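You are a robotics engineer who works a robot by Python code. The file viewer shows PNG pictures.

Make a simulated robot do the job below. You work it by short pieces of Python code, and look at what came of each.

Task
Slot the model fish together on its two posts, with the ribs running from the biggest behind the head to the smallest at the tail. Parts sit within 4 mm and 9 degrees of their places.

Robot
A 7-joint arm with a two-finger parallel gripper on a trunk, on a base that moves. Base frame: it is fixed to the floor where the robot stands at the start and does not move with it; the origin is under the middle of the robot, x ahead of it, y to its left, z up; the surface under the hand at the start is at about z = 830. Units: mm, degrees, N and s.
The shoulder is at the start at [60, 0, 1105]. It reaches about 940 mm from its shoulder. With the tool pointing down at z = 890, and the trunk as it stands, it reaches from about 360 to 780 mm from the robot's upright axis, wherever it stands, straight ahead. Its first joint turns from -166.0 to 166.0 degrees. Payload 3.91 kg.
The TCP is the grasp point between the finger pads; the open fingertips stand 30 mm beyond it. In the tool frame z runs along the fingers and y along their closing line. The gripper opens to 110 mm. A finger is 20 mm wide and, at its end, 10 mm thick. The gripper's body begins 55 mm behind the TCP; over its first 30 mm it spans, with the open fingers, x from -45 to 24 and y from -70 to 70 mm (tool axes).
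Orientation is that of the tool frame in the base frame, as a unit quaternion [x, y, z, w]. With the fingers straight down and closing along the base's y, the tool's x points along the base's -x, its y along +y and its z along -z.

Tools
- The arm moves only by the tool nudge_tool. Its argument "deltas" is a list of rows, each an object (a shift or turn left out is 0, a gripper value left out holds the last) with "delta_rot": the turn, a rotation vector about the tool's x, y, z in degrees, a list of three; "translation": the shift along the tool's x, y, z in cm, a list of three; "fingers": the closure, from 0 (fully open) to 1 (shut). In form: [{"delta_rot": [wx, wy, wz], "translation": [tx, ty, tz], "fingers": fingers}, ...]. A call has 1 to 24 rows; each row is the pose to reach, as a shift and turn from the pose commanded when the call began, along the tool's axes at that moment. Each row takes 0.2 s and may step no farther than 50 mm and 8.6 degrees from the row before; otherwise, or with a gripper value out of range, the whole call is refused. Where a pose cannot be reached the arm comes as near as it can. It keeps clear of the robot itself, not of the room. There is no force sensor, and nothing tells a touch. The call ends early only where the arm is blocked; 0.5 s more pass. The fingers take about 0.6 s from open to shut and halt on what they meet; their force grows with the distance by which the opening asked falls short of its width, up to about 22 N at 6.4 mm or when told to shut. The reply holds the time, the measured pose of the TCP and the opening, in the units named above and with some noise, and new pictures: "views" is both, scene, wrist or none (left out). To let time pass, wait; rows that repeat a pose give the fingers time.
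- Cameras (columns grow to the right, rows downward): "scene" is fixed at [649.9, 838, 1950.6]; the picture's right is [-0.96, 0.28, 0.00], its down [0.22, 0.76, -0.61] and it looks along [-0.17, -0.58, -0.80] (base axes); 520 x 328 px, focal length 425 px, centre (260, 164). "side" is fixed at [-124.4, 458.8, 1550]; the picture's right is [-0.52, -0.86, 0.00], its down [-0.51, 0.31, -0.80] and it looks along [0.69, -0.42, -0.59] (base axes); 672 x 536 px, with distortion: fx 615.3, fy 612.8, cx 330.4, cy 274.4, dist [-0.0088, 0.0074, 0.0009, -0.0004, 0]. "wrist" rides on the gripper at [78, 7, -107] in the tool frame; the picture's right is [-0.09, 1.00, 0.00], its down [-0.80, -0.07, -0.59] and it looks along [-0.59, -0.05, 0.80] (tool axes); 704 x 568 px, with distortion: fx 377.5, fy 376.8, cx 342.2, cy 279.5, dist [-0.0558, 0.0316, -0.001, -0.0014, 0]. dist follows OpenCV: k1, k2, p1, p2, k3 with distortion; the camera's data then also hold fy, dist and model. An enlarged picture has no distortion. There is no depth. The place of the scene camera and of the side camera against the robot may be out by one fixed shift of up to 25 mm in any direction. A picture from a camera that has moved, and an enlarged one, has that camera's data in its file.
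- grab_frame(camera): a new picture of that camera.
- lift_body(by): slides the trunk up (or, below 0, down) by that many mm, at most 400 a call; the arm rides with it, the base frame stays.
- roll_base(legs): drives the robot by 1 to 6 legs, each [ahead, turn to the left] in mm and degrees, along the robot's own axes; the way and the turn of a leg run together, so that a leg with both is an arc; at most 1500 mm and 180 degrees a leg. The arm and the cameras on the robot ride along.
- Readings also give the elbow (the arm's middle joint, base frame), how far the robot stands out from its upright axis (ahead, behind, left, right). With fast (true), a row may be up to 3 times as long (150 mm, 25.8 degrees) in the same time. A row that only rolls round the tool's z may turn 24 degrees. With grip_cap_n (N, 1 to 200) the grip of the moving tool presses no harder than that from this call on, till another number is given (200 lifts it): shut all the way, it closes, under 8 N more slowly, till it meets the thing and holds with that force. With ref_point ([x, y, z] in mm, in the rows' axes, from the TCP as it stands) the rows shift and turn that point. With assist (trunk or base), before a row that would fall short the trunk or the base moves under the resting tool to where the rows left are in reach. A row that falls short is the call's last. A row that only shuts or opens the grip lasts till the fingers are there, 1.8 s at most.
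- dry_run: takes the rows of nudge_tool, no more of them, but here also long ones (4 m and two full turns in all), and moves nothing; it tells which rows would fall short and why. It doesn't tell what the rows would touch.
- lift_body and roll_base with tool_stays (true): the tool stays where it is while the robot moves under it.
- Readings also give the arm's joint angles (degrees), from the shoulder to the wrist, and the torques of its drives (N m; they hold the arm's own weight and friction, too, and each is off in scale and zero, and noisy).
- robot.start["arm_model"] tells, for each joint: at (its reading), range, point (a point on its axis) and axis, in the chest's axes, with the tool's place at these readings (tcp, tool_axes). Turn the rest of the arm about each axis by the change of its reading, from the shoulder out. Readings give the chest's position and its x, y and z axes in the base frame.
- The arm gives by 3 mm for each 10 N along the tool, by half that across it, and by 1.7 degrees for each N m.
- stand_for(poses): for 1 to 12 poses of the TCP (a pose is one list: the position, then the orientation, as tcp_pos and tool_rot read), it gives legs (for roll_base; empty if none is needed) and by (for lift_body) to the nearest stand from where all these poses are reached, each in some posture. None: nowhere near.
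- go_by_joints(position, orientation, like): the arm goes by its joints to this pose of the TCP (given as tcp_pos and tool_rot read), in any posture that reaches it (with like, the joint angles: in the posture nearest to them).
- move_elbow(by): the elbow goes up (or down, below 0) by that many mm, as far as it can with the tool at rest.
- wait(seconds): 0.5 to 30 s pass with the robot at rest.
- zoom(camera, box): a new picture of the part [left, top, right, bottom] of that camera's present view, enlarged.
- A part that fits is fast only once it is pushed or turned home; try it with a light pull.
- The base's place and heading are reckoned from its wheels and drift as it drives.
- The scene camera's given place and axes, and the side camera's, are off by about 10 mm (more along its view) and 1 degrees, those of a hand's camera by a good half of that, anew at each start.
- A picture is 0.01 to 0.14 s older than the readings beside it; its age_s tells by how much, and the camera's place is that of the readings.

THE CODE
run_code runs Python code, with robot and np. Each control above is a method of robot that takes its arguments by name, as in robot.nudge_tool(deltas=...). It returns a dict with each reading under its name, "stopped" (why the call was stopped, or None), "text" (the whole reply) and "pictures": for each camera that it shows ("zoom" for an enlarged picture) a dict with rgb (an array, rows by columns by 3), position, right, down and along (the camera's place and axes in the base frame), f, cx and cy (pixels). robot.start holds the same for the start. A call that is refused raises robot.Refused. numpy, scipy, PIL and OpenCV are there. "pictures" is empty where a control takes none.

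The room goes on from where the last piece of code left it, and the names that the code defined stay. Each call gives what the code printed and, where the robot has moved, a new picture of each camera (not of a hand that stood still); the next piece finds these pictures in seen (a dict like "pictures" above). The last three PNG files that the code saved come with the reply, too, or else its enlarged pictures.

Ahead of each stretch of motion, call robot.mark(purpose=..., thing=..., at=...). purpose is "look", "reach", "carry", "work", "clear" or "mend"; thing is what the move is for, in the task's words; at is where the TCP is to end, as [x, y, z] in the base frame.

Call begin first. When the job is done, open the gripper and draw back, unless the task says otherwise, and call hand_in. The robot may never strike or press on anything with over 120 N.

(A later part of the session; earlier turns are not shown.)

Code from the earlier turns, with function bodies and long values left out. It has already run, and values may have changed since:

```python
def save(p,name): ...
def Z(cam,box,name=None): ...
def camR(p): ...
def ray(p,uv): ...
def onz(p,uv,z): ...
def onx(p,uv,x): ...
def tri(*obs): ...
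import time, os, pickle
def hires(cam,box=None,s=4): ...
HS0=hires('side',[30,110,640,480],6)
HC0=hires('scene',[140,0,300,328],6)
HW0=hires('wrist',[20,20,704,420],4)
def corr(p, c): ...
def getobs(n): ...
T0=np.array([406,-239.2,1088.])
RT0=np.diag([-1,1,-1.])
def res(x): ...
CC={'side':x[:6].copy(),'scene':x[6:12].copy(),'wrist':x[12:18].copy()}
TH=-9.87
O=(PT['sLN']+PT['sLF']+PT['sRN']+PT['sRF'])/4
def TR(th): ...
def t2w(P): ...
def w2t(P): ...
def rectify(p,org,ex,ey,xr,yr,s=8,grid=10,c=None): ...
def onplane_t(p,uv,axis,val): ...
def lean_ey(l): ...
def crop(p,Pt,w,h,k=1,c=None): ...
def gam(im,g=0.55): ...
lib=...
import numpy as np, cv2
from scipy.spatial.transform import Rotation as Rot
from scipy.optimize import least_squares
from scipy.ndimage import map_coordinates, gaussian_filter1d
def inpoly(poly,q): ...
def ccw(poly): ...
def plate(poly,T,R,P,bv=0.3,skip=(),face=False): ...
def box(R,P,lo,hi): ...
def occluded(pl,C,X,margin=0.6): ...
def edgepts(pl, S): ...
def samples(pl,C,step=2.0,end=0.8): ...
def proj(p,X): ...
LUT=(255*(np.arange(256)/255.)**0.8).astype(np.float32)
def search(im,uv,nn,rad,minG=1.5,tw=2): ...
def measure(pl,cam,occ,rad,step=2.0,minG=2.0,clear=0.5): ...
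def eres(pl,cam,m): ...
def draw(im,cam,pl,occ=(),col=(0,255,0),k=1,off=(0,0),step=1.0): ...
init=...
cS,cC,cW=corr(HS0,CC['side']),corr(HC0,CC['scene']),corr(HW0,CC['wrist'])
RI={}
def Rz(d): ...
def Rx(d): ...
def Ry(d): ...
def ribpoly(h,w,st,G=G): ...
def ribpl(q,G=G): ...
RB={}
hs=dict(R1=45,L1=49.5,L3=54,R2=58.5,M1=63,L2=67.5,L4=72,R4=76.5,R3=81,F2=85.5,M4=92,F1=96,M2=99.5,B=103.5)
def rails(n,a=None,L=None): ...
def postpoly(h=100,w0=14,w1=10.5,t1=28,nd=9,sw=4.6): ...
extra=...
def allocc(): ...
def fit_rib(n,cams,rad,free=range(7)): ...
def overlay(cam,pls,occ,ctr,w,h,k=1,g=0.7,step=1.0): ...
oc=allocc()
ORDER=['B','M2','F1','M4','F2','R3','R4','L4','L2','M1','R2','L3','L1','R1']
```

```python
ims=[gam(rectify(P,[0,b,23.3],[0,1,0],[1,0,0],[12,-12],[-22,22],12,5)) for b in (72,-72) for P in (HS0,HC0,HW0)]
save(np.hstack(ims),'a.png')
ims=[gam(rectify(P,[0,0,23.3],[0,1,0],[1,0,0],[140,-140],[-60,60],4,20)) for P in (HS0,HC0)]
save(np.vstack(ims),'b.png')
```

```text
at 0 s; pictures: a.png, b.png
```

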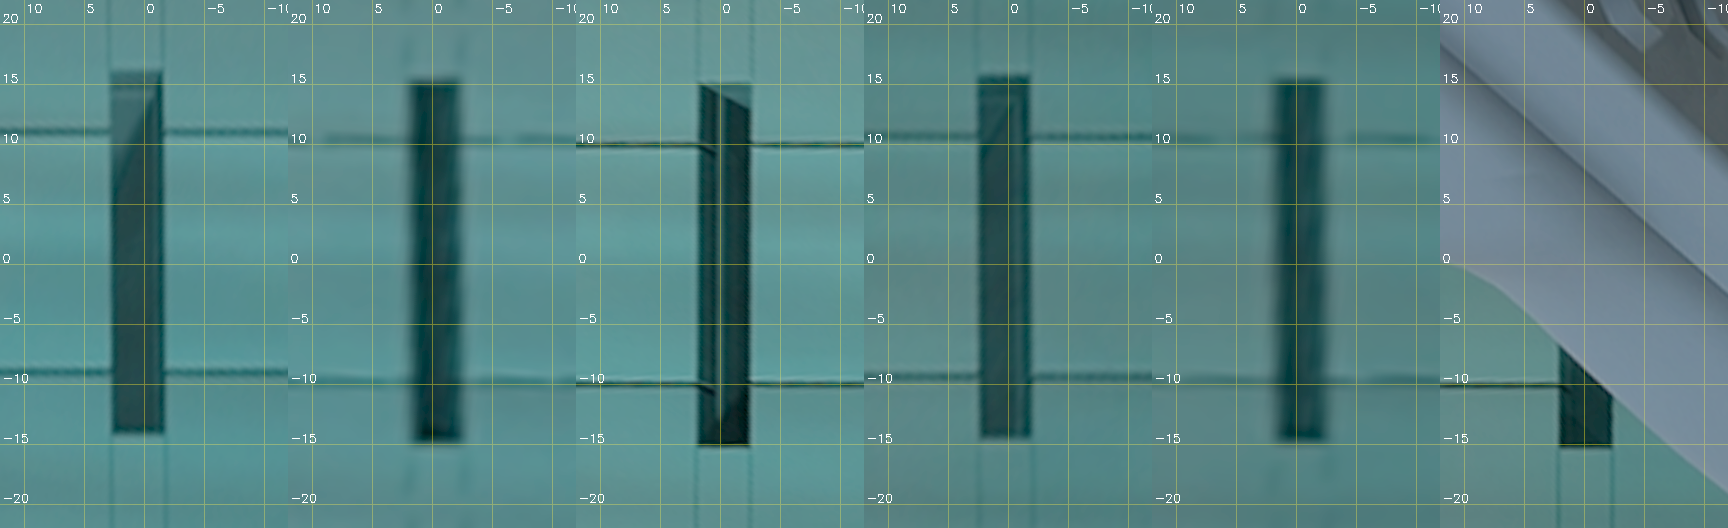

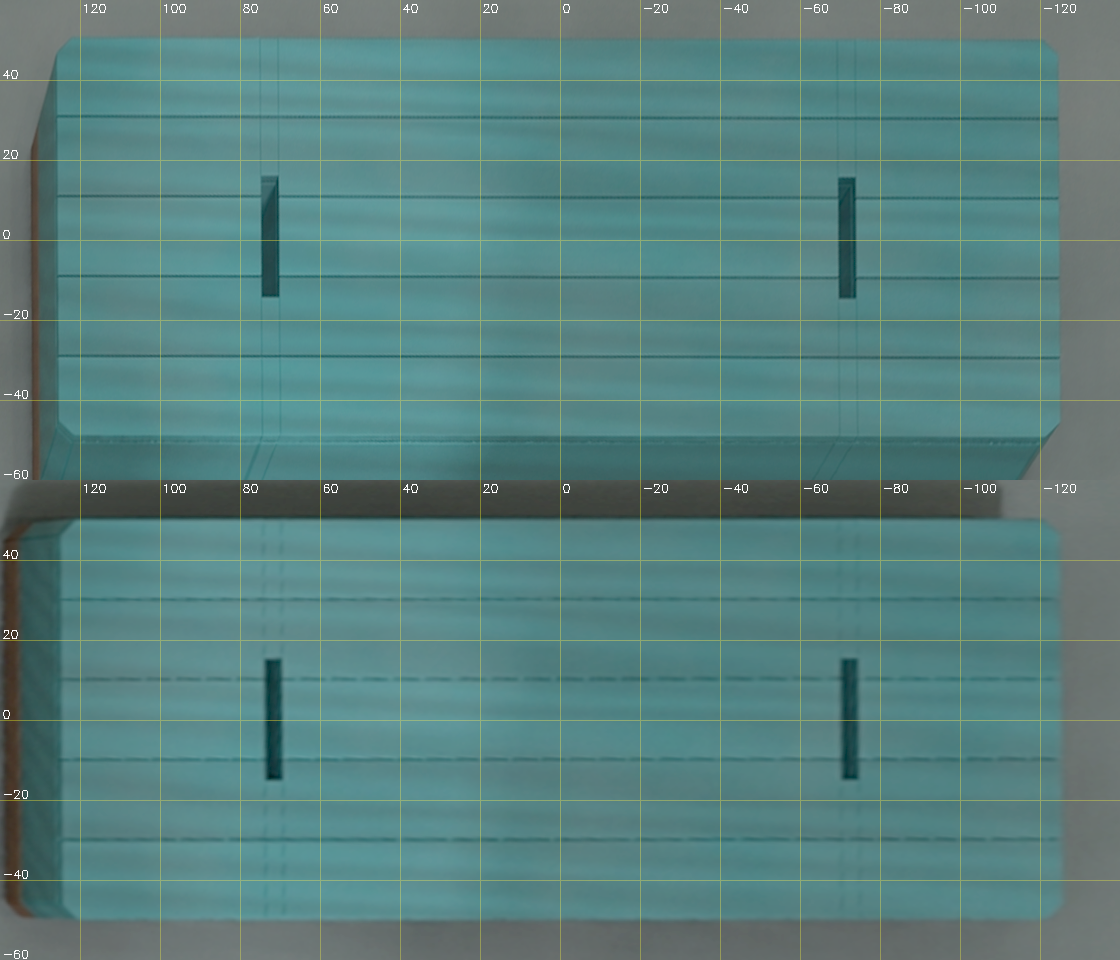

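```python
lib2=r'''
I3=np.eye(3); FLAT=np.array([[0,1,0],[0,0,1],[1,0,0.]])   # columns n,s,t = z,x,y
def camT(p,c6):
    q=dict(p); q['position']=np.array(c6[:3]); q['right'],q['down'],q['along']=Rot.from_rotvec(np.radians(c6[3:])).as_matrix().T; return q
def cam6(p): return np.r_[p['position'],np.degrees(Rot.from_matrix(np.array([p['right'],p['down'],p['along']]).T).as_rotvec())]
def poseR(q): return Rz(q[3])@Ry(q[4])@Rx(q[5])    # q: a,b,h,yaw,lean,roll
def mirror(half): return list(half)+[(-s,t) for s,t in half[::-1]]
def ribdims(k,V): 
    d=V['ribsz']; return d[0]+d[1]*k,d[2]+d[3]*k,d[4]+d[5]*k
def rib_plate(k,q,V,inrack=False):
    h,w,st=ribdims(k,V); x=V['ribx']; z=np.r_[1,V['ribz']]; sw=V['thick'][1]
    half=[(x[0]*w+x[1],h),(x[2]*w,z[1]*h),(x[3]*w,z[2]*h),(w,z[3]*h),(x[4]*w,z[4]*h),(x[5]*w,0),(sw/2+1,0),(sw/2,1),(sw/2,st)]
    return plate(mirror(half),V['thick'][0],poseR(q),q[:3],0.3,skip=(5,6,10,11) if inrack else ())
def post_plate(q,V,inrack=False):
    h,w0,w1,t1,nd=V['post']; sw=V['thick'][1]
    half=[(sw/2,h-nd),(sw/2,h-1),(sw/2+1,h),(w1,h),(w0,t1),(w0,1),(w0-1,0)]
    return plate(mirror(half),V['thick'][0],poseR(q),q[:3],0.3,skip=(5,6,7) if inrack else ())
def spine_plate(q,V):
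    H,nd,bd,sw,eL,eR,hc,hw,tc,tw,pit,pp=V['spine']; P=[(-eR+3,0)]
    for c in (-pp,pp): P+=[(c-sw/2,0),(c-sw/2,bd),(c+sw/2,bd),(c+sw/2,0)]
    P+=[(eL-3,0),(eL,3),(eL,H-3),(eL-3,H)]
    for c,w in [(hc,hw)]+[((6.5-k)*pit,sw) for k in range(14)]+[(-tc,tw)]:
        P+=[(c+w/2+.8,H),(c+w/2,H-.8),(c+w/2,H-nd),(c-w/2,H-nd),(c-w/2,H-.8),(c-w/2-.8,H)]
    P+=[(-eR+3,H),(-eR,H-3),(-eR,3)]
    return plate(P,V['thick'][0],poseR(q),q[:3],0.3)
def head_plate(q,V): return plate(np.reshape(V['headp'],(-1,2)),V['thick'][2],poseR(q),q[:3],0.2)
def tail_plate(q,V): return plate(np.reshape(V['tailp'],(-1,2)),V['thick'][2],poseR(q),q[:3],0.2)
def flat(lo,hi,h,R=I3,P=(0,0,0),skip=()): return plate([(lo[0],lo[1]),(hi[0],lo[1]),(hi[0],hi[1]),(lo[0],hi[1])],0.02,R@FLAT,np.array(P)+[0,0,h],0,skip,face=True)
def slot_plate(sg,V):
    hb,sl,sw=V['base'][:3]; q=V['basepose']; return flat((-sl/2,72*sg-sw/2),(sl/2,72*sg+sw/2),hb,Rz(q[2]),(q[0],q[1],0))
def basetop(V):
    hb=V['base'][0]; q=V['basepose']; w,l=V['base'][3:5]
    return plate([(-w,-l+4),(-w+4,-l),(w-4,-l),(w,-l+4),(w,l-4),(w-4,l),(-w+4,l),(-w,l-4)],hb-4,Rz(q[2])@FLAT,(q[0],q[1],hb/2+2),0.5)
def rack(q,L,T=4): return box(I3,(q[0],q[1],0),(-T/2-5,-L,0),(T/2+5,L,8.5))
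def solve(V,free,terms,priors=(),fs=0.7,it=6,verbose=False):
    # terms: (function of V -> residuals, keys it depends on); free: {key: indices or None}
    idx=[(k,i) for k,ii in free.items() for i in (range(len(V[k])) if ii is None else ii)]
    allt=[(f,d,True) for f,d in terms]+[(f,d,False) for f,d in priors]
    for _ in range(it):
        r0=[np.atleast_1d(f(V)) for f,d,_r in allt]; o=np.r_[0,np.cumsum([len(r) for r in r0])]
        J=np.zeros((o[-1],len(idx)))
        for j,(k,i) in enumerate(idx):
            old=V[k][i]; V[k][i]=old+1e-4
            for t,(f,d,_r) in enumerate(allt):
                if k in d: J[o[t]:o[t+1],j]=(np.atleast_1d(f(V))-r0[t])/1e-4
            V[k][i]=old
        r=np.concatenate(r0); rob=np.concatenate([np.full(len(a),t[2]) for a,t in zip(r0,allt)])
        dx=np.zeros(len(idx))
        for _2 in range(8):
            w=np.where(rob,1/(1+((r+J@dx)/fs)**2),1.)
            A=J.T@(J*w[:,None])+1e-6*np.eye(len(idx)); dx=-np.linalg.solve(A,J.T@(w*r))
        for (k,i),d in zip(idx,dx): V[k][i]+=d
        if abs(dx).max()<3e-3: break
    sd=dict(zip(idx,np.sqrt(np.diag(np.linalg.inv(A)))))
    return float(np.median(abs((r+J@dx)[rob]))) if rob.any() else 0.,sd
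def prior(k,val,sd):
    val=np.array(val,float); sd=np.array(sd,float); return (lambda V:(V[k]-val)/sd,{k})
def eterm(fn,deps,img,ck,V,occ,rad,step=2.0,wt=1.,minG=2.0):
    pl=fn(V); m=measure(pl,camT(img,V[ck]),[o for o in occ if not(np.allclose(o['P'],pl['P']) and o['poly'].shape==pl['poly'].shape)],rad,step,minG)
    if m is None: return []
    return [(lambda V:eres(fn(V),camT(img,V[ck]),m)*m['w']*wt,set(deps)|{ck})]
'''
open('fit2.py','w').write(lib2); exec(lib2)
def toT(c):
    q=dict(c); q['position']=w2t(c['position'])
    for k in ('right','down','along'): q[k]=np.array(c[k])@TR(TH)
    return q
V={k:np.array(v,float) for k,v in dict(thick=[4,4.6,10.6],ribsz=[103.5,-4.45,30.2,-1.31,56.5,-2.22],ribx=[0.1,2.5,0.5,0.86,0.92,0.66],ribz=[0.925,0.715,0.45,0.195],
 post=[94,15,11,32,10],spine=[20.5,7,4.2,4.5,173,173,151,12.3,150.5,5.4,18,72],base=[23.3,30.3,4.4,50,125],basepose=[0,0,0],label=[-98,-84,-100,100],mat=[-100,238,-487,491],
 headp=[(-27.5,0),(24,0),(47,39),(30,62),(0,82.5),(-28.3,88.5),(-33,41)],tailp=[(-24.3,0),(12.5,0),(30.3,25),(30.3,59),(0,79),(-24.3,82.5)],
 PL=[-9.5,381.3,0,0,0,0],PR=[-1.5,-400,0,0,0,0],SP=[138.5,1.5,0,0,0,0],HD=[81,410,0,0,0,0],TL=[-1.3,-336.5,0,0,0,0]).items()}
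V['headp']=V['headp'].ravel();V['tailp']=V['tailp'].ravel()
for n in ORDER: q=RB[n]; V[n]=np.array([q[0] if q[0]>-50 else -77.1,q[1],0,0,6.4 if q[3]>4 else 0,0])
V['cS']=cam6(toT(cS));V['cC']=cam6(toT(cC));V['cW0']=cam6(toT(cW))
INRACK=set(ORDER)|{'PL','PR','SP','HD','TL'}
RK={n:V[n].copy() for n in INRACK}
def objfn(n):
    if n in ORDER: return (lambda V,r=(n in INRACK):rib_plate(ORDER.index(n),V[n],V,r)),{n,'thick','ribsz','ribx','ribz'}
    if n in('PL','PR'): return (lambda V,r=(n in INRACK):post_plate(V[n],V,r)),{n,'thick','post'}
    if n=='SP': return (lambda V:spine_plate(V[n],V)),{n,'thick','spine'}
    if n=='HD': return (lambda V:head_plate(V[n],V)),{n,'thick','headp'}
    if n=='TL': return (lambda V:tail_plate(V[n],V)),{n,'thick','tailp'}
    if n=='slotL': return (lambda V:slot_plate(1,V)),{'base','basepose'}
    if n=='slotR': return (lambda V:slot_plate(-1,V)),{'base','basepose'}
    if n=='basetop': return basetop,{'base','basepose'}
    if n=='label': return (lambda V:flat((V['label'][0],V['label'][2]),(V['label'][1],V['label'][3]),0.2)),{'label'}
PARTS=ORDER+['PL','PR','SP','HD','TL']
def racks():
    L=[rack(RK[n],ribdims(ORDER.index(n),V)[1]*0.66) for n in ORDER]+[rack(RK['PL'],15),rack(RK['PR'],15),rack(RK['SP'],45),rack(RK['HD']+[0,-2,0,0,0,0],26,10.6),rack(RK['TL']+[0,-6,0,0,0,0],19,10.6)]
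    return L
def gripper_boxes(R,P,w):
    L=[box(R,P,(-45,-70,-140),(24,70,-55))]
    for sg in(-1,1):
        y=sorted([sg*(w/2-1),sg*(w/2+11)]);L.append(box(R,P,(-11,y[0],0),(11,y[1],31)))
        y=sorted([sg*(w/2-1),sg*(w/2+17)]);L.append(box(R,P,(-12,y[0],-56),(12,y[1],5)))
    L.append(box(R,P,(60,-14,-140),(110,28,-108)) )
    return L
def scene_occ(): return [objfn(n)[0](V) for n in PARTS]+racks()
g0=gripper_boxes(TR(TH).T@RT0,w2t(T0),110)[:-1]
def global_fit(views,rad,step=3.0):
    terms=[]
    for img,ck,gb in views:
        occ=scene_occ()+gb
        for n in PARTS+['slotL','slotR','basetop','label']:
            fn,d=objfn(n); terms+=eterm(fn,d,img,ck,V,occ,rad,step if n not in('slotL','slotR') else 1.5)
    return terms
def racked_priors():
    P=[]
    for n in PARTS:
        P.append((lambda V,n=n:np.array([(V[n][2]-2*abs(np.sin(np.radians(V[n][4]))))/0.03,V[n][3]/0.2,V[n][5]/0.03]+([V[n][4]/0.05] if abs(V[n][4])<3 else [])),{n}))
    return P
views0=[(HS0,'cS',g0),(HC0,'cC',g0),(HW0,'cW0',g0)]
t=time.time()
for rad in (9,6,4,3):
    free={k:None for k in PARTS+['cS','cC','cW0','label','base']}
    if rad<9: free.update({k:None for k in ['thick','ribsz','ribx','ribz','post','spine','headp','tailp']})
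    pri=racked_priors()+[prior(k,V[k],3) for k in ['headp','tailp','spine','post','base']]+[(lambda V:np.array([V['headp'][1],V['headp'][3],V['headp'][8],V['tailp'][1],V['tailp'][3],V['tailp'][8]])/0.01,{'headp','tailp'})]
    e,sd=solve(V,free,global_fit(views0,rad),pri,fs=max(0.5,rad/5),it=3); print(rad,e,time.time()-t)
for k in V: print(k,V[k].round(3) if k in('ribx','ribz') else V[k])
```

```text
9 0.3537423696176722 1.923703670501709
6 0.26006252226353666 4.385451078414917
4 0.21514071538393265 6.759044170379639
3 0.172712656191592 9.237916469573975
thick [ 3.86  4.6  11.07]
ribsz [103.77  -4.48  30.17  -1.31  57.31  -2.25]
ribx [ 0.19 -0.07  0.5   0.86  0.92  0.62]
ribz [0.93 0.72 0.45 0.2 ]
post [92.94 15.09 11.15 29.    9.36]
spine [ 18.56   4.2    4.71   3.92 174.66 173.59 152.    12.89 150.     5.52  18.01  72.08]
base [ 24.47  30.4    4.42  50.28 125.58]
basepose [0. 0. 0.]
label [ -97.56  -83.46 -100.38   99.79]
mat [-100.  238. -487.  491.]
headp [-25.44  -0.    24.06  -0.    49.59  37.42  34.79  58.97  -0.    83.3  -24.25  88.29 -29.67  38.98]
tailp [-23.87  -0.    12.    -0.    30.47  25.56  31.12  60.28  -0.    80.49 -23.79  84.18]
PL [ -8.73 379.51   0.     0.12  -0.01   0.  ]
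PR [  -0.78 -400.53    0.     -0.27   -0.03    0.01]
SP [140.65  -0.06   0.     0.03   0.02  -0.01]
HD [ 81.18 404.67   0.    -0.05  -0.02   0.  ]
TL [  -1.04 -337.63   -0.     -0.04   -0.      0.  ]
B [  -1.67 -252.28    0.21    0.02    6.21    0.01]
M2 [ -9.2  311.61   0.2    0.01   5.93  -0.  ]
F1 [ 80.72 249.5    0.21   0.03   6.03  -0.01]
M4 [ -9.29 444.78   0.21   0.01   5.98   0.01]
F2 [ 80.69 326.02   0.22  -0.01   6.    -0.  ]
R3 [ -76.62 -354.41   -0.     -0.04   -0.01    0.01]
R4 [ -76.59 -424.35    0.      0.     -0.03    0.  ]
L4 [-76.87 414.96  -0.    -0.01   0.01  -0.  ]
L2 [-76.84 294.6   -0.    -0.06  -0.    -0.  ]
M1 [ -8.76 240.27   0.     0.1   -0.01  -0.  ]
R2 [ -76.68 -289.66    0.     -0.05    0.      0.  ]
L3 [-76.83 354.16  -0.    -0.02  -0.    -0.  ]
L1 [-76.83 236.34   0.    -0.05   0.    -0.  ]
R1 [ -76.72 -235.34    0.01   -0.04    0.      0.  ]
cS [-731.78  336.49  705.76  -78.51  114.82  -58.27]
cC [ -26.8   849.48 1099.98  -10.06 -169.64   57.01]
cW0 [-163.78 -271.9   357.03  101.71  111.55   36.9 ]
at 0 s; pictures: none, as the robot has not moved
```

```python
def rectT(c,org,ex,ey,xr,yr,s=8,grid=10,g=0.6):
    xs=np.arange(xr[0],xr[1],np.sign(xr[1]-xr[0])/s); ys=np.arange(yr[1],yr[0],-1/s)
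    Gd=np.asarray(org,float)+xs[None,:,None]*np.asarray(ex,float)+ys[:,None,None]*np.asarray(ey,float)
    uv=proj(c,Gd).astype(np.float32); im=gam(cv2.remap(c['rgb'],uv[...,0],uv[...,1],cv2.INTER_CUBIC),g).copy()
    if grid:
        ov=im.copy()
        for gg in range(int(np.ceil(min(xr)/grid))*grid,int(max(xr)),grid):
            i=int(round(abs(gg-xr[0])*s)); cv2.line(ov,(i,0),(i,im.shape[0]),(255,255,0),1)
            for o in(im,ov): cv2.putText(o,str(gg),(i+2,12),0,0.4,(255,255,255),1)
        for gg in range(int(np.ceil(yr[0]/grid))*grid,int(yr[1]),grid):
            i=int(round((yr[1]-gg)*s)); cv2.line(ov,(0,i),(im.shape[1],i),(255,255,0),1)
            for o in(im,ov): cv2.putText(o,str(gg),(2,i-2),0,0.4,(255,255,255),1)
        im=cv2.addWeighted(im,0.75,ov,0.25,0)
    return im
cS,cC,cW=camT(HS0,V['cS']),camT(HC0,V['cC']),camT(HW0,V['cW0'])
im=rectT(cS,[138,0,0],[0,1,0],[0,0,1],[190,-190],[-8,35],8); im2=rectT(cW,[138,0,0],[0,1,0],[0,0,1],[0,-190],[-8,35],8)
save(np.vstack([im[:,:1520],im[:,1520:3040],im2[:,:1520]]),'a.png')
oc=scene_occ()
save(np.hstack([overlay(cS,oc[:19],oc,[81,415,45],450,450,2),overlay(cC,oc[:19],oc,[81,415,45],150,300,3),overlay(cC,oc[:19],oc,[140,100,10],100,300,3)]),'b.png')
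```

```text
at 0 s; pictures: a.png, b.png
```

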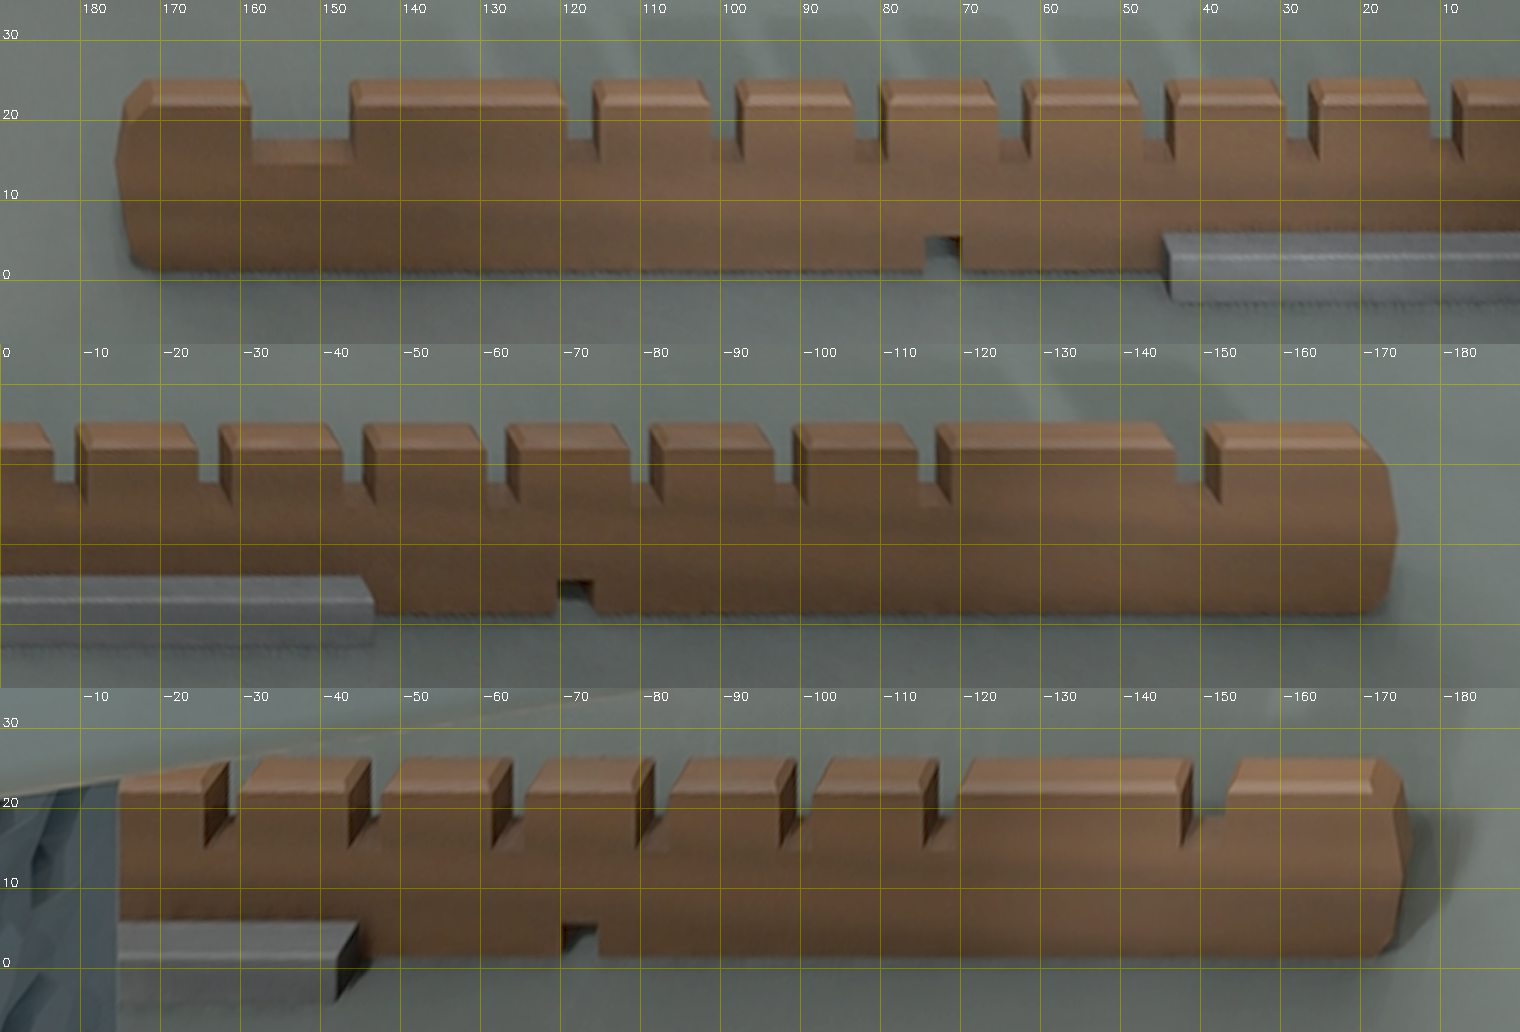

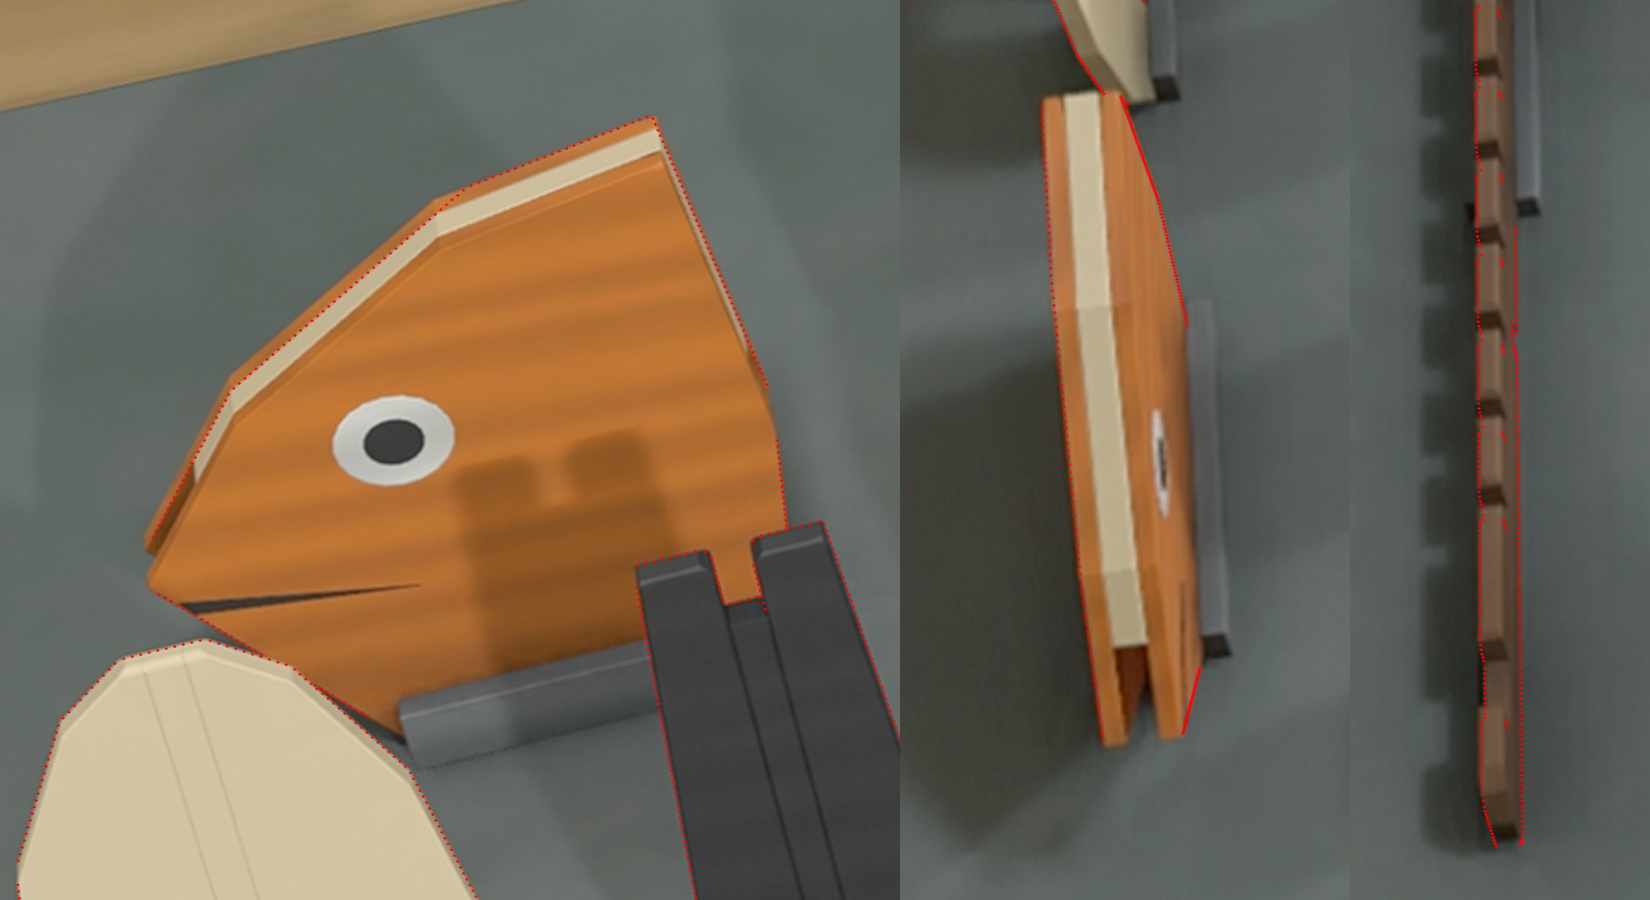

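```python
lib3=r'''
def search(im,uv,nn,rad,minG=1.5,tw=2,ch=None):
    r=np.arange(-rad-4,rad+4.01,0.5); tt=np.c_[-nn[:,1],nn[:,0]]
    prof=0
    for w in np.arange(-tw,tw+.1,1.):
        G=(uv[:,None,:]+nn[:,None,:]*r[None,:,None]+tt[:,None,:]*w).astype(np.float32)
        prof=prof+LUT[cv2.remap(im,G[...,0],G[...,1],cv2.INTER_LINEAR,borderMode=cv2.BORDER_REPLICATE)]
    prof=prof/(2*tw+1)
    D=gaussian_filter1d(prof,1.6,axis=1,order=1)*2
    g=np.linalg.norm(D,axis=2) if ch is None else np.maximum(0,-(D@np.array(ch,float)))
    pk=np.zeros_like(g,bool); pk[:,1:-1]=(g[:,1:-1]>=g[:,:-2])&(g[:,1:-1]>g[:,2:]); pk&=abs(r)<=rad
    sc=np.where(pk,g*np.exp(-0.5*(r/(0.8*rad))**2),0); j=sc.argmax(1).clip(1,len(r)-2); I=np.arange(len(uv))
    a,b,c=g[I,j-1],g[I,j],g[I,j+1]; off=r[j]+0.5*np.clip(0.5*(a-c)/(a-2*b+c-1e-9),-1,1)
    return off,b,(sc.max(1)>0)&(b>minG)
def measure(pl,cam,occ,rad,step=2.0,minG=2.0,clear=0.5):
    C=cam['position']; S,k=samples(pl,C,step); X,E,M=edgepts(pl,S)
    uv=proj(cam,X); h,w=cam['rgb'].shape[:2]
    ok=(uv[:,0]>8)&(uv[:,0]<w-8)&(uv[:,1]>8)&(uv[:,1]<h-8)&((X-C)@cam['along']>20)
    if not ok.any(): return None
    S,X,E,uv,k=S[ok],X[ok],E[ok],uv[ok],k[ok]; ok=np.ones(len(S),bool)
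    if not pl['face']: ok&=~occluded(pl,C,X+k*0.45)
    for o in occ:
        if o is pl or not ok.any(): continue
        for sg in (-1,1): ok&=~occluded(o,C,X+sg*k*clear,margin=1.5)
    if not ok.any(): return None
    S,X,E,uv,k=S[ok],X[ok],E[ok],uv[ok],k[ok]
    t=proj(cam,X+E*0.1)-uv; t/=np.linalg.norm(t,axis=1,keepdims=True); nn=np.c_[-t[:,1],t[:,0]]
    nn*=np.sign(((proj(cam,X+k*0.1)-uv)*nn).sum(1))[:,None]
    off,g,ok=search(cam['rgb'],uv,nn,rad,minG,ch=pl.get('ch'))
    if not ok.any(): return None
    return dict(S=S[ok],uv=(uv+nn*off[:,None])[ok],nn=nn[ok],w=np.minimum(1,g[ok]/8)**0.5,g=g[ok])
CH=dict(red=(1.6,-1.2,-0.4),dark=(-.58,-.58,-.58),light=(.7,.55,.45))
def tag(pl,ch,bv=None):
    pl['ch']=CH[ch] if ch else None
    if bv is not None: pl['bv']=bv
    return pl
'''
open('fit3.py','w').write(lib3); exec(lib3)
def objfn(n):
    if n in ORDER: return (lambda V,r=(n in INRACK):tag(rib_plate(ORDER.index(n),V[n],V,r),'light',0.15)),{n,'thick','ribsz','ribx','ribz'}
    if n in('PL','PR'): return (lambda V,r=(n in INRACK):tag(post_plate(V[n],V,r),None,0.15)),{n,'thick','post'}
    if n=='SP': return (lambda V:tag(spine_plate(V[n],V),'red',0.6)),{n,'thick','spine'}
    if n=='HD': return (lambda V:tag(head_plate(V[n],V),'red')),{n,'thick','headp'}
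    if n=='TL': return (lambda V:tag(tail_plate(V[n],V),'red')),{n,'thick','tailp'}
    if n=='slotL': return (lambda V:tag(slot_plate(1,V),'dark')),{'base','basepose'}
    if n=='slotR': return (lambda V:tag(slot_plate(-1,V),'dark')),{'base','basepose'}
    if n=='basetop': return basetop,{'base','basepose'}
    if n=='label': return (lambda V:tag(flat((V['label'][0],V['label'][2]),(V['label'][1],V['label'][3]),0.2),'light')),{'label'}
V['spine'][:]=[22.5,7.5,5,4.5,174,174,152,12.6,150,5.6,18,72]; V['SP'][:2]=[140,0]
V['headp'][:]=np.ravel([(-27.5,0),(24,0),(47,39),(30,62),(0,82.5),(-28.3,88.5),(-33,41)]); V['HD'][1]=408
for rad in (6,4,3):
    free={k:None for k in PARTS+['cS','cC','cW0','label','base','thick','ribsz','ribx','ribz','post','spine','headp','tailp']}
    pri=racked_priors()+[prior(k,V[k],3) for k in ['headp','tailp','spine','post','base']]+[(lambda V:np.array([V['headp'][1],V['headp'][3],V['headp'][8],V['tailp'][1],V['tailp'][3],V['tailp'][8],V['spine'][10]-18,V['spine'][11]-72])/0.01,{'headp','tailp','spine'})]
    e,sd=solve(V,free,global_fit(views0,rad),pri,fs=max(0.5,rad/5),it=3); print(rad,e)
for k in V: print(k,V[k].round(3) if k in('ribx','ribz') else V[k])
cS,cC,cW=camT(HS0,V['cS']),camT(HC0,V['cC']),camT(HW0,V['cW0'])
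oc=scene_occ()
save(np.hstack([overlay(cS,oc[:19],oc,[81,415,45],450,450,2),overlay(cC,oc[:19],oc,[81,415,45],150,300,3),overlay(cC,oc[:19],oc,[140,100,10],100,300,3)]),'b.png')
save(np.vstack([overlay(cS,oc[:19],oc,[140,90,10],700,250,2.2),overlay(cW,oc[:19],oc,[140,-115,10],700,150,2.2)]),'a.png')
```

```text
6 0.2209299726478588
4 0.1802125230265823
3 0.14763663669646426
thick [ 3.72  4.64 11.1 ]
ribsz [103.63  -4.47  30.15  -1.31  57.29  -2.24]
ribx [ 0.19 -0.12  0.5   0.86  0.92  0.62]
ribz [0.93 0.72 0.45 0.2 ]
post [92.83 15.07 11.14 29.02  9.36]
spine [ 22.07   7.5    4.18   3.76 174.32 174.47 152.03  12.88 149.95   5.06  18.    72.  ]
base [ 24.38  30.37   4.42  50.28 125.59]
basepose [0. 0. 0.]
label [ -97.55  -83.45 -100.34   99.8 ]
mat [-100.  238. -487.  491.]
headp [-29.86  -0.    20.06  -0.    46.12  38.24  30.11  61.31   0.    82.39 -29.04  88.34 -34.03  40.24]
tailp [-24.16  -0.    11.86  -0.    31.02  26.38  31.06  60.29  -0.    80.37 -24.11  84.11]
PL [ -8.7  379.48   0.     0.06  -0.01   0.  ]
PR [  -0.78 -400.54   -0.     -0.25   -0.02    0.01]
SP [140.55  -0.13   0.01   0.01   0.02  -0.01]
HD [ 81.22 408.84   0.    -0.04  -0.02  -0.  ]
TL [  -0.96 -337.47    0.      0.07    0.      0.  ]
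B [  -1.64 -252.27    0.21    0.      6.2     0.01]
M2 [ -9.24 311.6    0.2   -0.02   6.01  -0.  ]
F1 [ 80.66 249.48   0.21   0.02   6.09  -0.01]
M4 [ -9.32 444.75   0.21  -0.02   6.05   0.01]
F2 [ 80.62 325.99   0.21  -0.01   6.07  -0.  ]
R3 [ -76.61 -354.41    0.     -0.01   -0.01    0.  ]
R4 [ -76.59 -424.33    0.      0.02   -0.02    0.  ]
L4 [-76.82 414.94   0.     0.04   0.01  -0.  ]
L2 [-76.81 294.58  -0.    -0.01  -0.    -0.  ]
M1 [ -8.76 240.26   0.     0.05  -0.01  -0.  ]
R2 [ -76.67 -289.67    0.     -0.     -0.      0.  ]
L3 [-76.81 354.14  -0.     0.01  -0.    -0.  ]
L1 [-76.83 236.34   0.    -0.05  -0.    -0.  ]
R1 [ -76.69 -235.36    0.     -0.02   -0.      0.  ]
cS [-731.14  336.6   706.17  -78.54  114.86  -58.25]
cC [ -26.62  849.53 1099.35  -10.06 -169.62   57.03]
cW0 [-163.95 -271.88  356.89  101.68  111.53   36.92]
at 0 s; pictures: b.png, a.png
```

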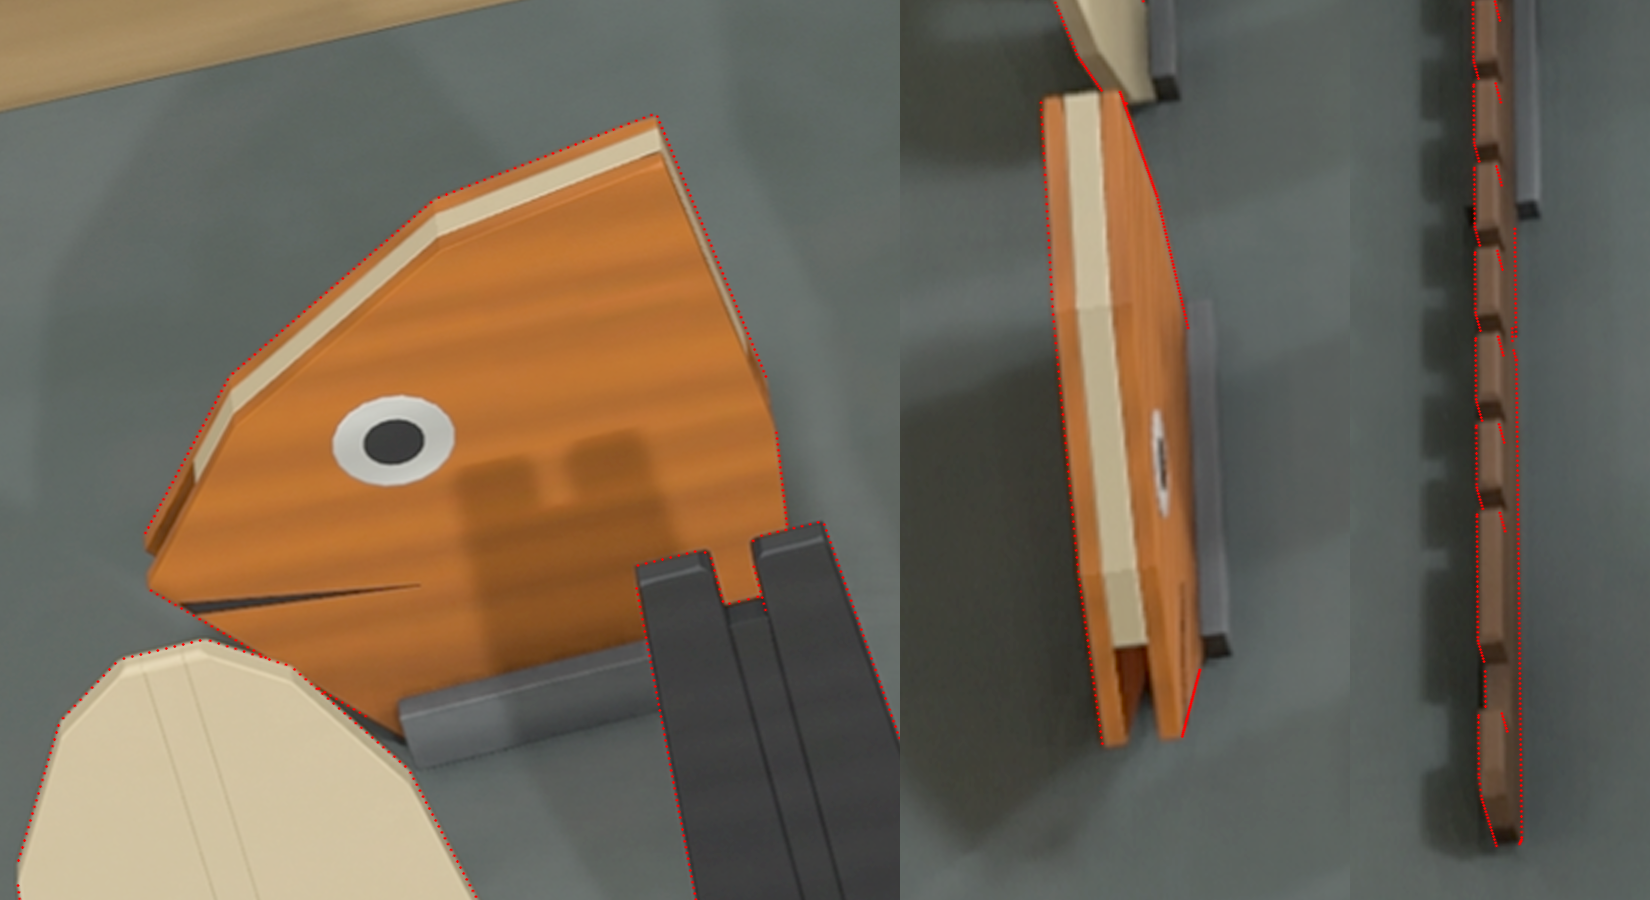

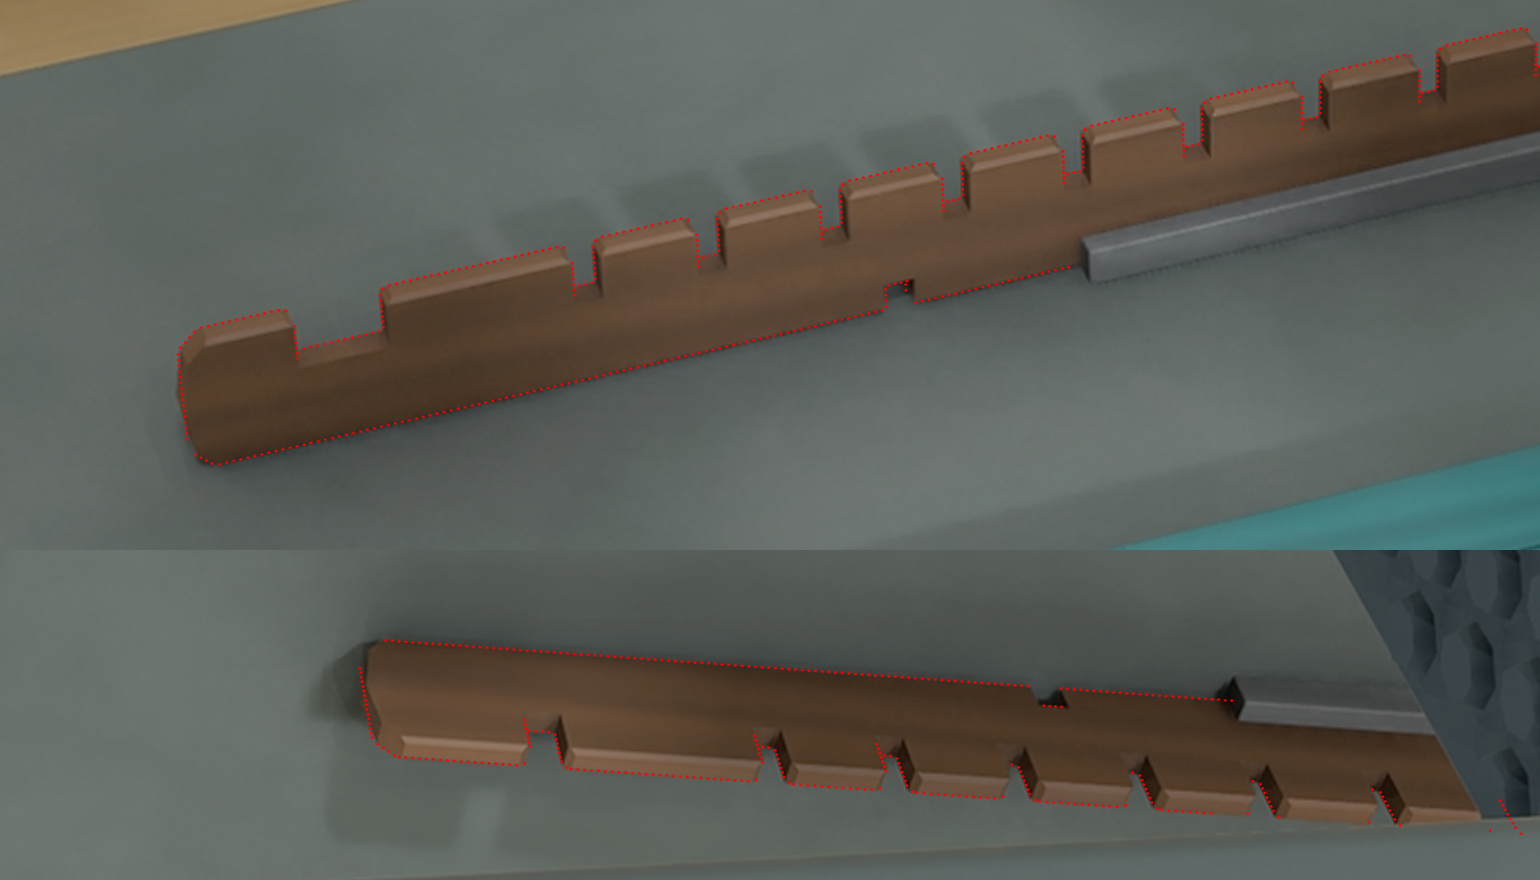

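```python
from scipy.interpolate import PchipInterpolator
# robot<->table (W: x,y,z,yaw,tilt y,tilt x) and hand-eye (HE: shift in tool axes, rotvec in camera axes)
V['W']=np.r_[O,TH,0,0]; V['HE']=np.zeros(6)
def WR(V=V): return Rz(V['W'][3])@Ry(V['W'][4])@Rx(V['W'][5])
def T2W(P,V=V): return np.asarray(P,float)@WR(V).T+V['W'][:3]
def W2T(P,V=V): return (np.asarray(P,float)-V['W'][:3])@WR(V)
RCN=RT0.T@camR(HW0).T      # camera axes in tool frame (nominal)
PCN=np.array([78,7,-107.])
print(RCN.T)
def tool_from_pic(p):
    R=camR(p).T@RCN.T; return np.array(p['position'])-R@PCN,R
def wcam_from_tool(P,R,V=V):   # true wrist camera in table frame from tool pose in base frame
    Rc=WR(V).T@R@RCN@Rot.from_rotvec(np.radians(V['HE'][3:])).as_matrix()
    return W2T(P+R@(PCN+V['HE'][:3]),V),Rc
def wcam6(P,R,V=V):
    c,Rc=wcam_from_tool(P,R,V); return np.r_[c,np.degrees(Rot.from_matrix(Rc).as_rotvec())]
def toolT_from_cam(c6,V=V):
    R=Rot.from_rotvec(np.radians(c6[3:])).as_matrix()@Rot.from_rotvec(np.radians(V['HE'][3:])).as_matrix().T@RCN.T
    return c6[:3]-R@(PCN+V['HE'][:3]),R
# fingertips/pad edges as plates in the tool frame
def finger_plate(sg,P,R,w):
    Rf=R@np.array([[0,1,0],[1,0,0],[0,0,-1.]])   # n = tool y, s = tool x, t = -tool z
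    return plate([(-10,25),(-10,-27),(-7,-30),(7,-30),(10,-27),(10,25)],10,Rf,P+R[:,1]*sg*(w/2+5),1.2,skip=(5,))
Pt,Rt=toolT_from_cam(V['cW0']); print(Pt,Rt)
V['HE'][:3]=RCN@CC['wrist'][:3]; V['HE'][3:]=CC['wrist'][3:]
Pt,Rt=toolT_from_cam(V['cW0']); print(Pt,Rt,W2T(T0))
fp=[finger_plate(s,Pt,Rt,110) for s in(-1,1)]
save(np.hstack([overlay(cS,fp,[],Pt+[0,0,-5],700,500,1.6),overlay(cC,fp,[],Pt+Rt[:,1]*60,125,200,4)]),'a.png')
save(np.hstack([overlay(cW,fp,[],Pt+Rt[:,1]*s*58+Rt[:,2]*10,500,500,1.6) for s in(-1,1)]),'b.png')
CMD=dict(P=T0.copy(),R=RT0.copy(),f=0.)
def Rtool(psi,tilt=0): return WR()@Rz(psi)@RT0@Ry(tilt)
def row(P,R,f=None):
    r={'translation':((P-CMD['P'])@CMD['R']/10).round(5).tolist(),'delta_rot':np.degrees(Rot.from_matrix(CMD['R'].T@R).as_rotvec()).round(4).tolist()}
    if f is not None: r['fingers']=float(f)
    return r
for nm,P,psi in [('PR',[-1,-400,95],-90),('PL',[-9,379,95],90),('M4',[-9,445,105],90),('HD',[81,408,90],90),('F2',[81,326,95],90),('SP',[140,0,38],90),('SP',[140,0,38],-90),('R4',[-77,-424,90],-90),('R1',[-77,-235,65],-90),('headpl',[0,152,160],90)]:
    r=robot.dry_run(deltas=[row(T2W(np.array(P)+[0,0,110]),Rtool(psi)),row(T2W(P),Rtool(psi))]); print(nm,T2W(P),r['text'])
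```

```text
[[-0.09  1.    0.  ]
 [-0.8  -0.07 -0.59]
 [-0.59 -0.05  0.8 ]]
[ -85.45 -264.93  250.25] [[-0.98 -0.18  0.  ]
 [-0.18  0.98 -0.  ]
 [-0.   -0.   -1.  ]]
[ -90.4  -264.9   252.62] [[-0.99 -0.17  0.  ]
 [-0.17  0.99  0.  ]
 [-0.    0.   -1.  ]] [ -90.6  -264.43  251.6 ]
PR [ 471.04 -388.12  931.4 ] every row is in reach
PL [596.68 380.72 931.4 ] every row is in reach
M4 [608.   445.75 941.4 ] every row is in reach
HD [690.32 393.87 926.4 ] would fall short: row 1, 2 (row 1: the arm is stretched; short by 29.0 mm and 3.0 degrees; no clear posture reaches the last pose from here; it does with the base 100.0 mm ahead and 0.0 to the left; it does with the tool turned by [-5.0, -30.0, 0.0] degrees about the base axes; with assist the robot looks for a place from which the rows are in reach)
F2 [676.27 313.08 931.4 ] every row is in reach
SP [678.51 -18.21 874.4 ] every row is in reach
SP [678.51 -18.21 874.4 ] every row is in reach
R4 [ 392.05 -398.74  926.4 ] every row is in reach
R1 [ 424.44 -212.53  901.4 ] every row is in reach
headpl [566.64 155.54 996.4 ] every row is in reach
at 0 s; pictures: scene, wrist, side, a.png, b.png
```

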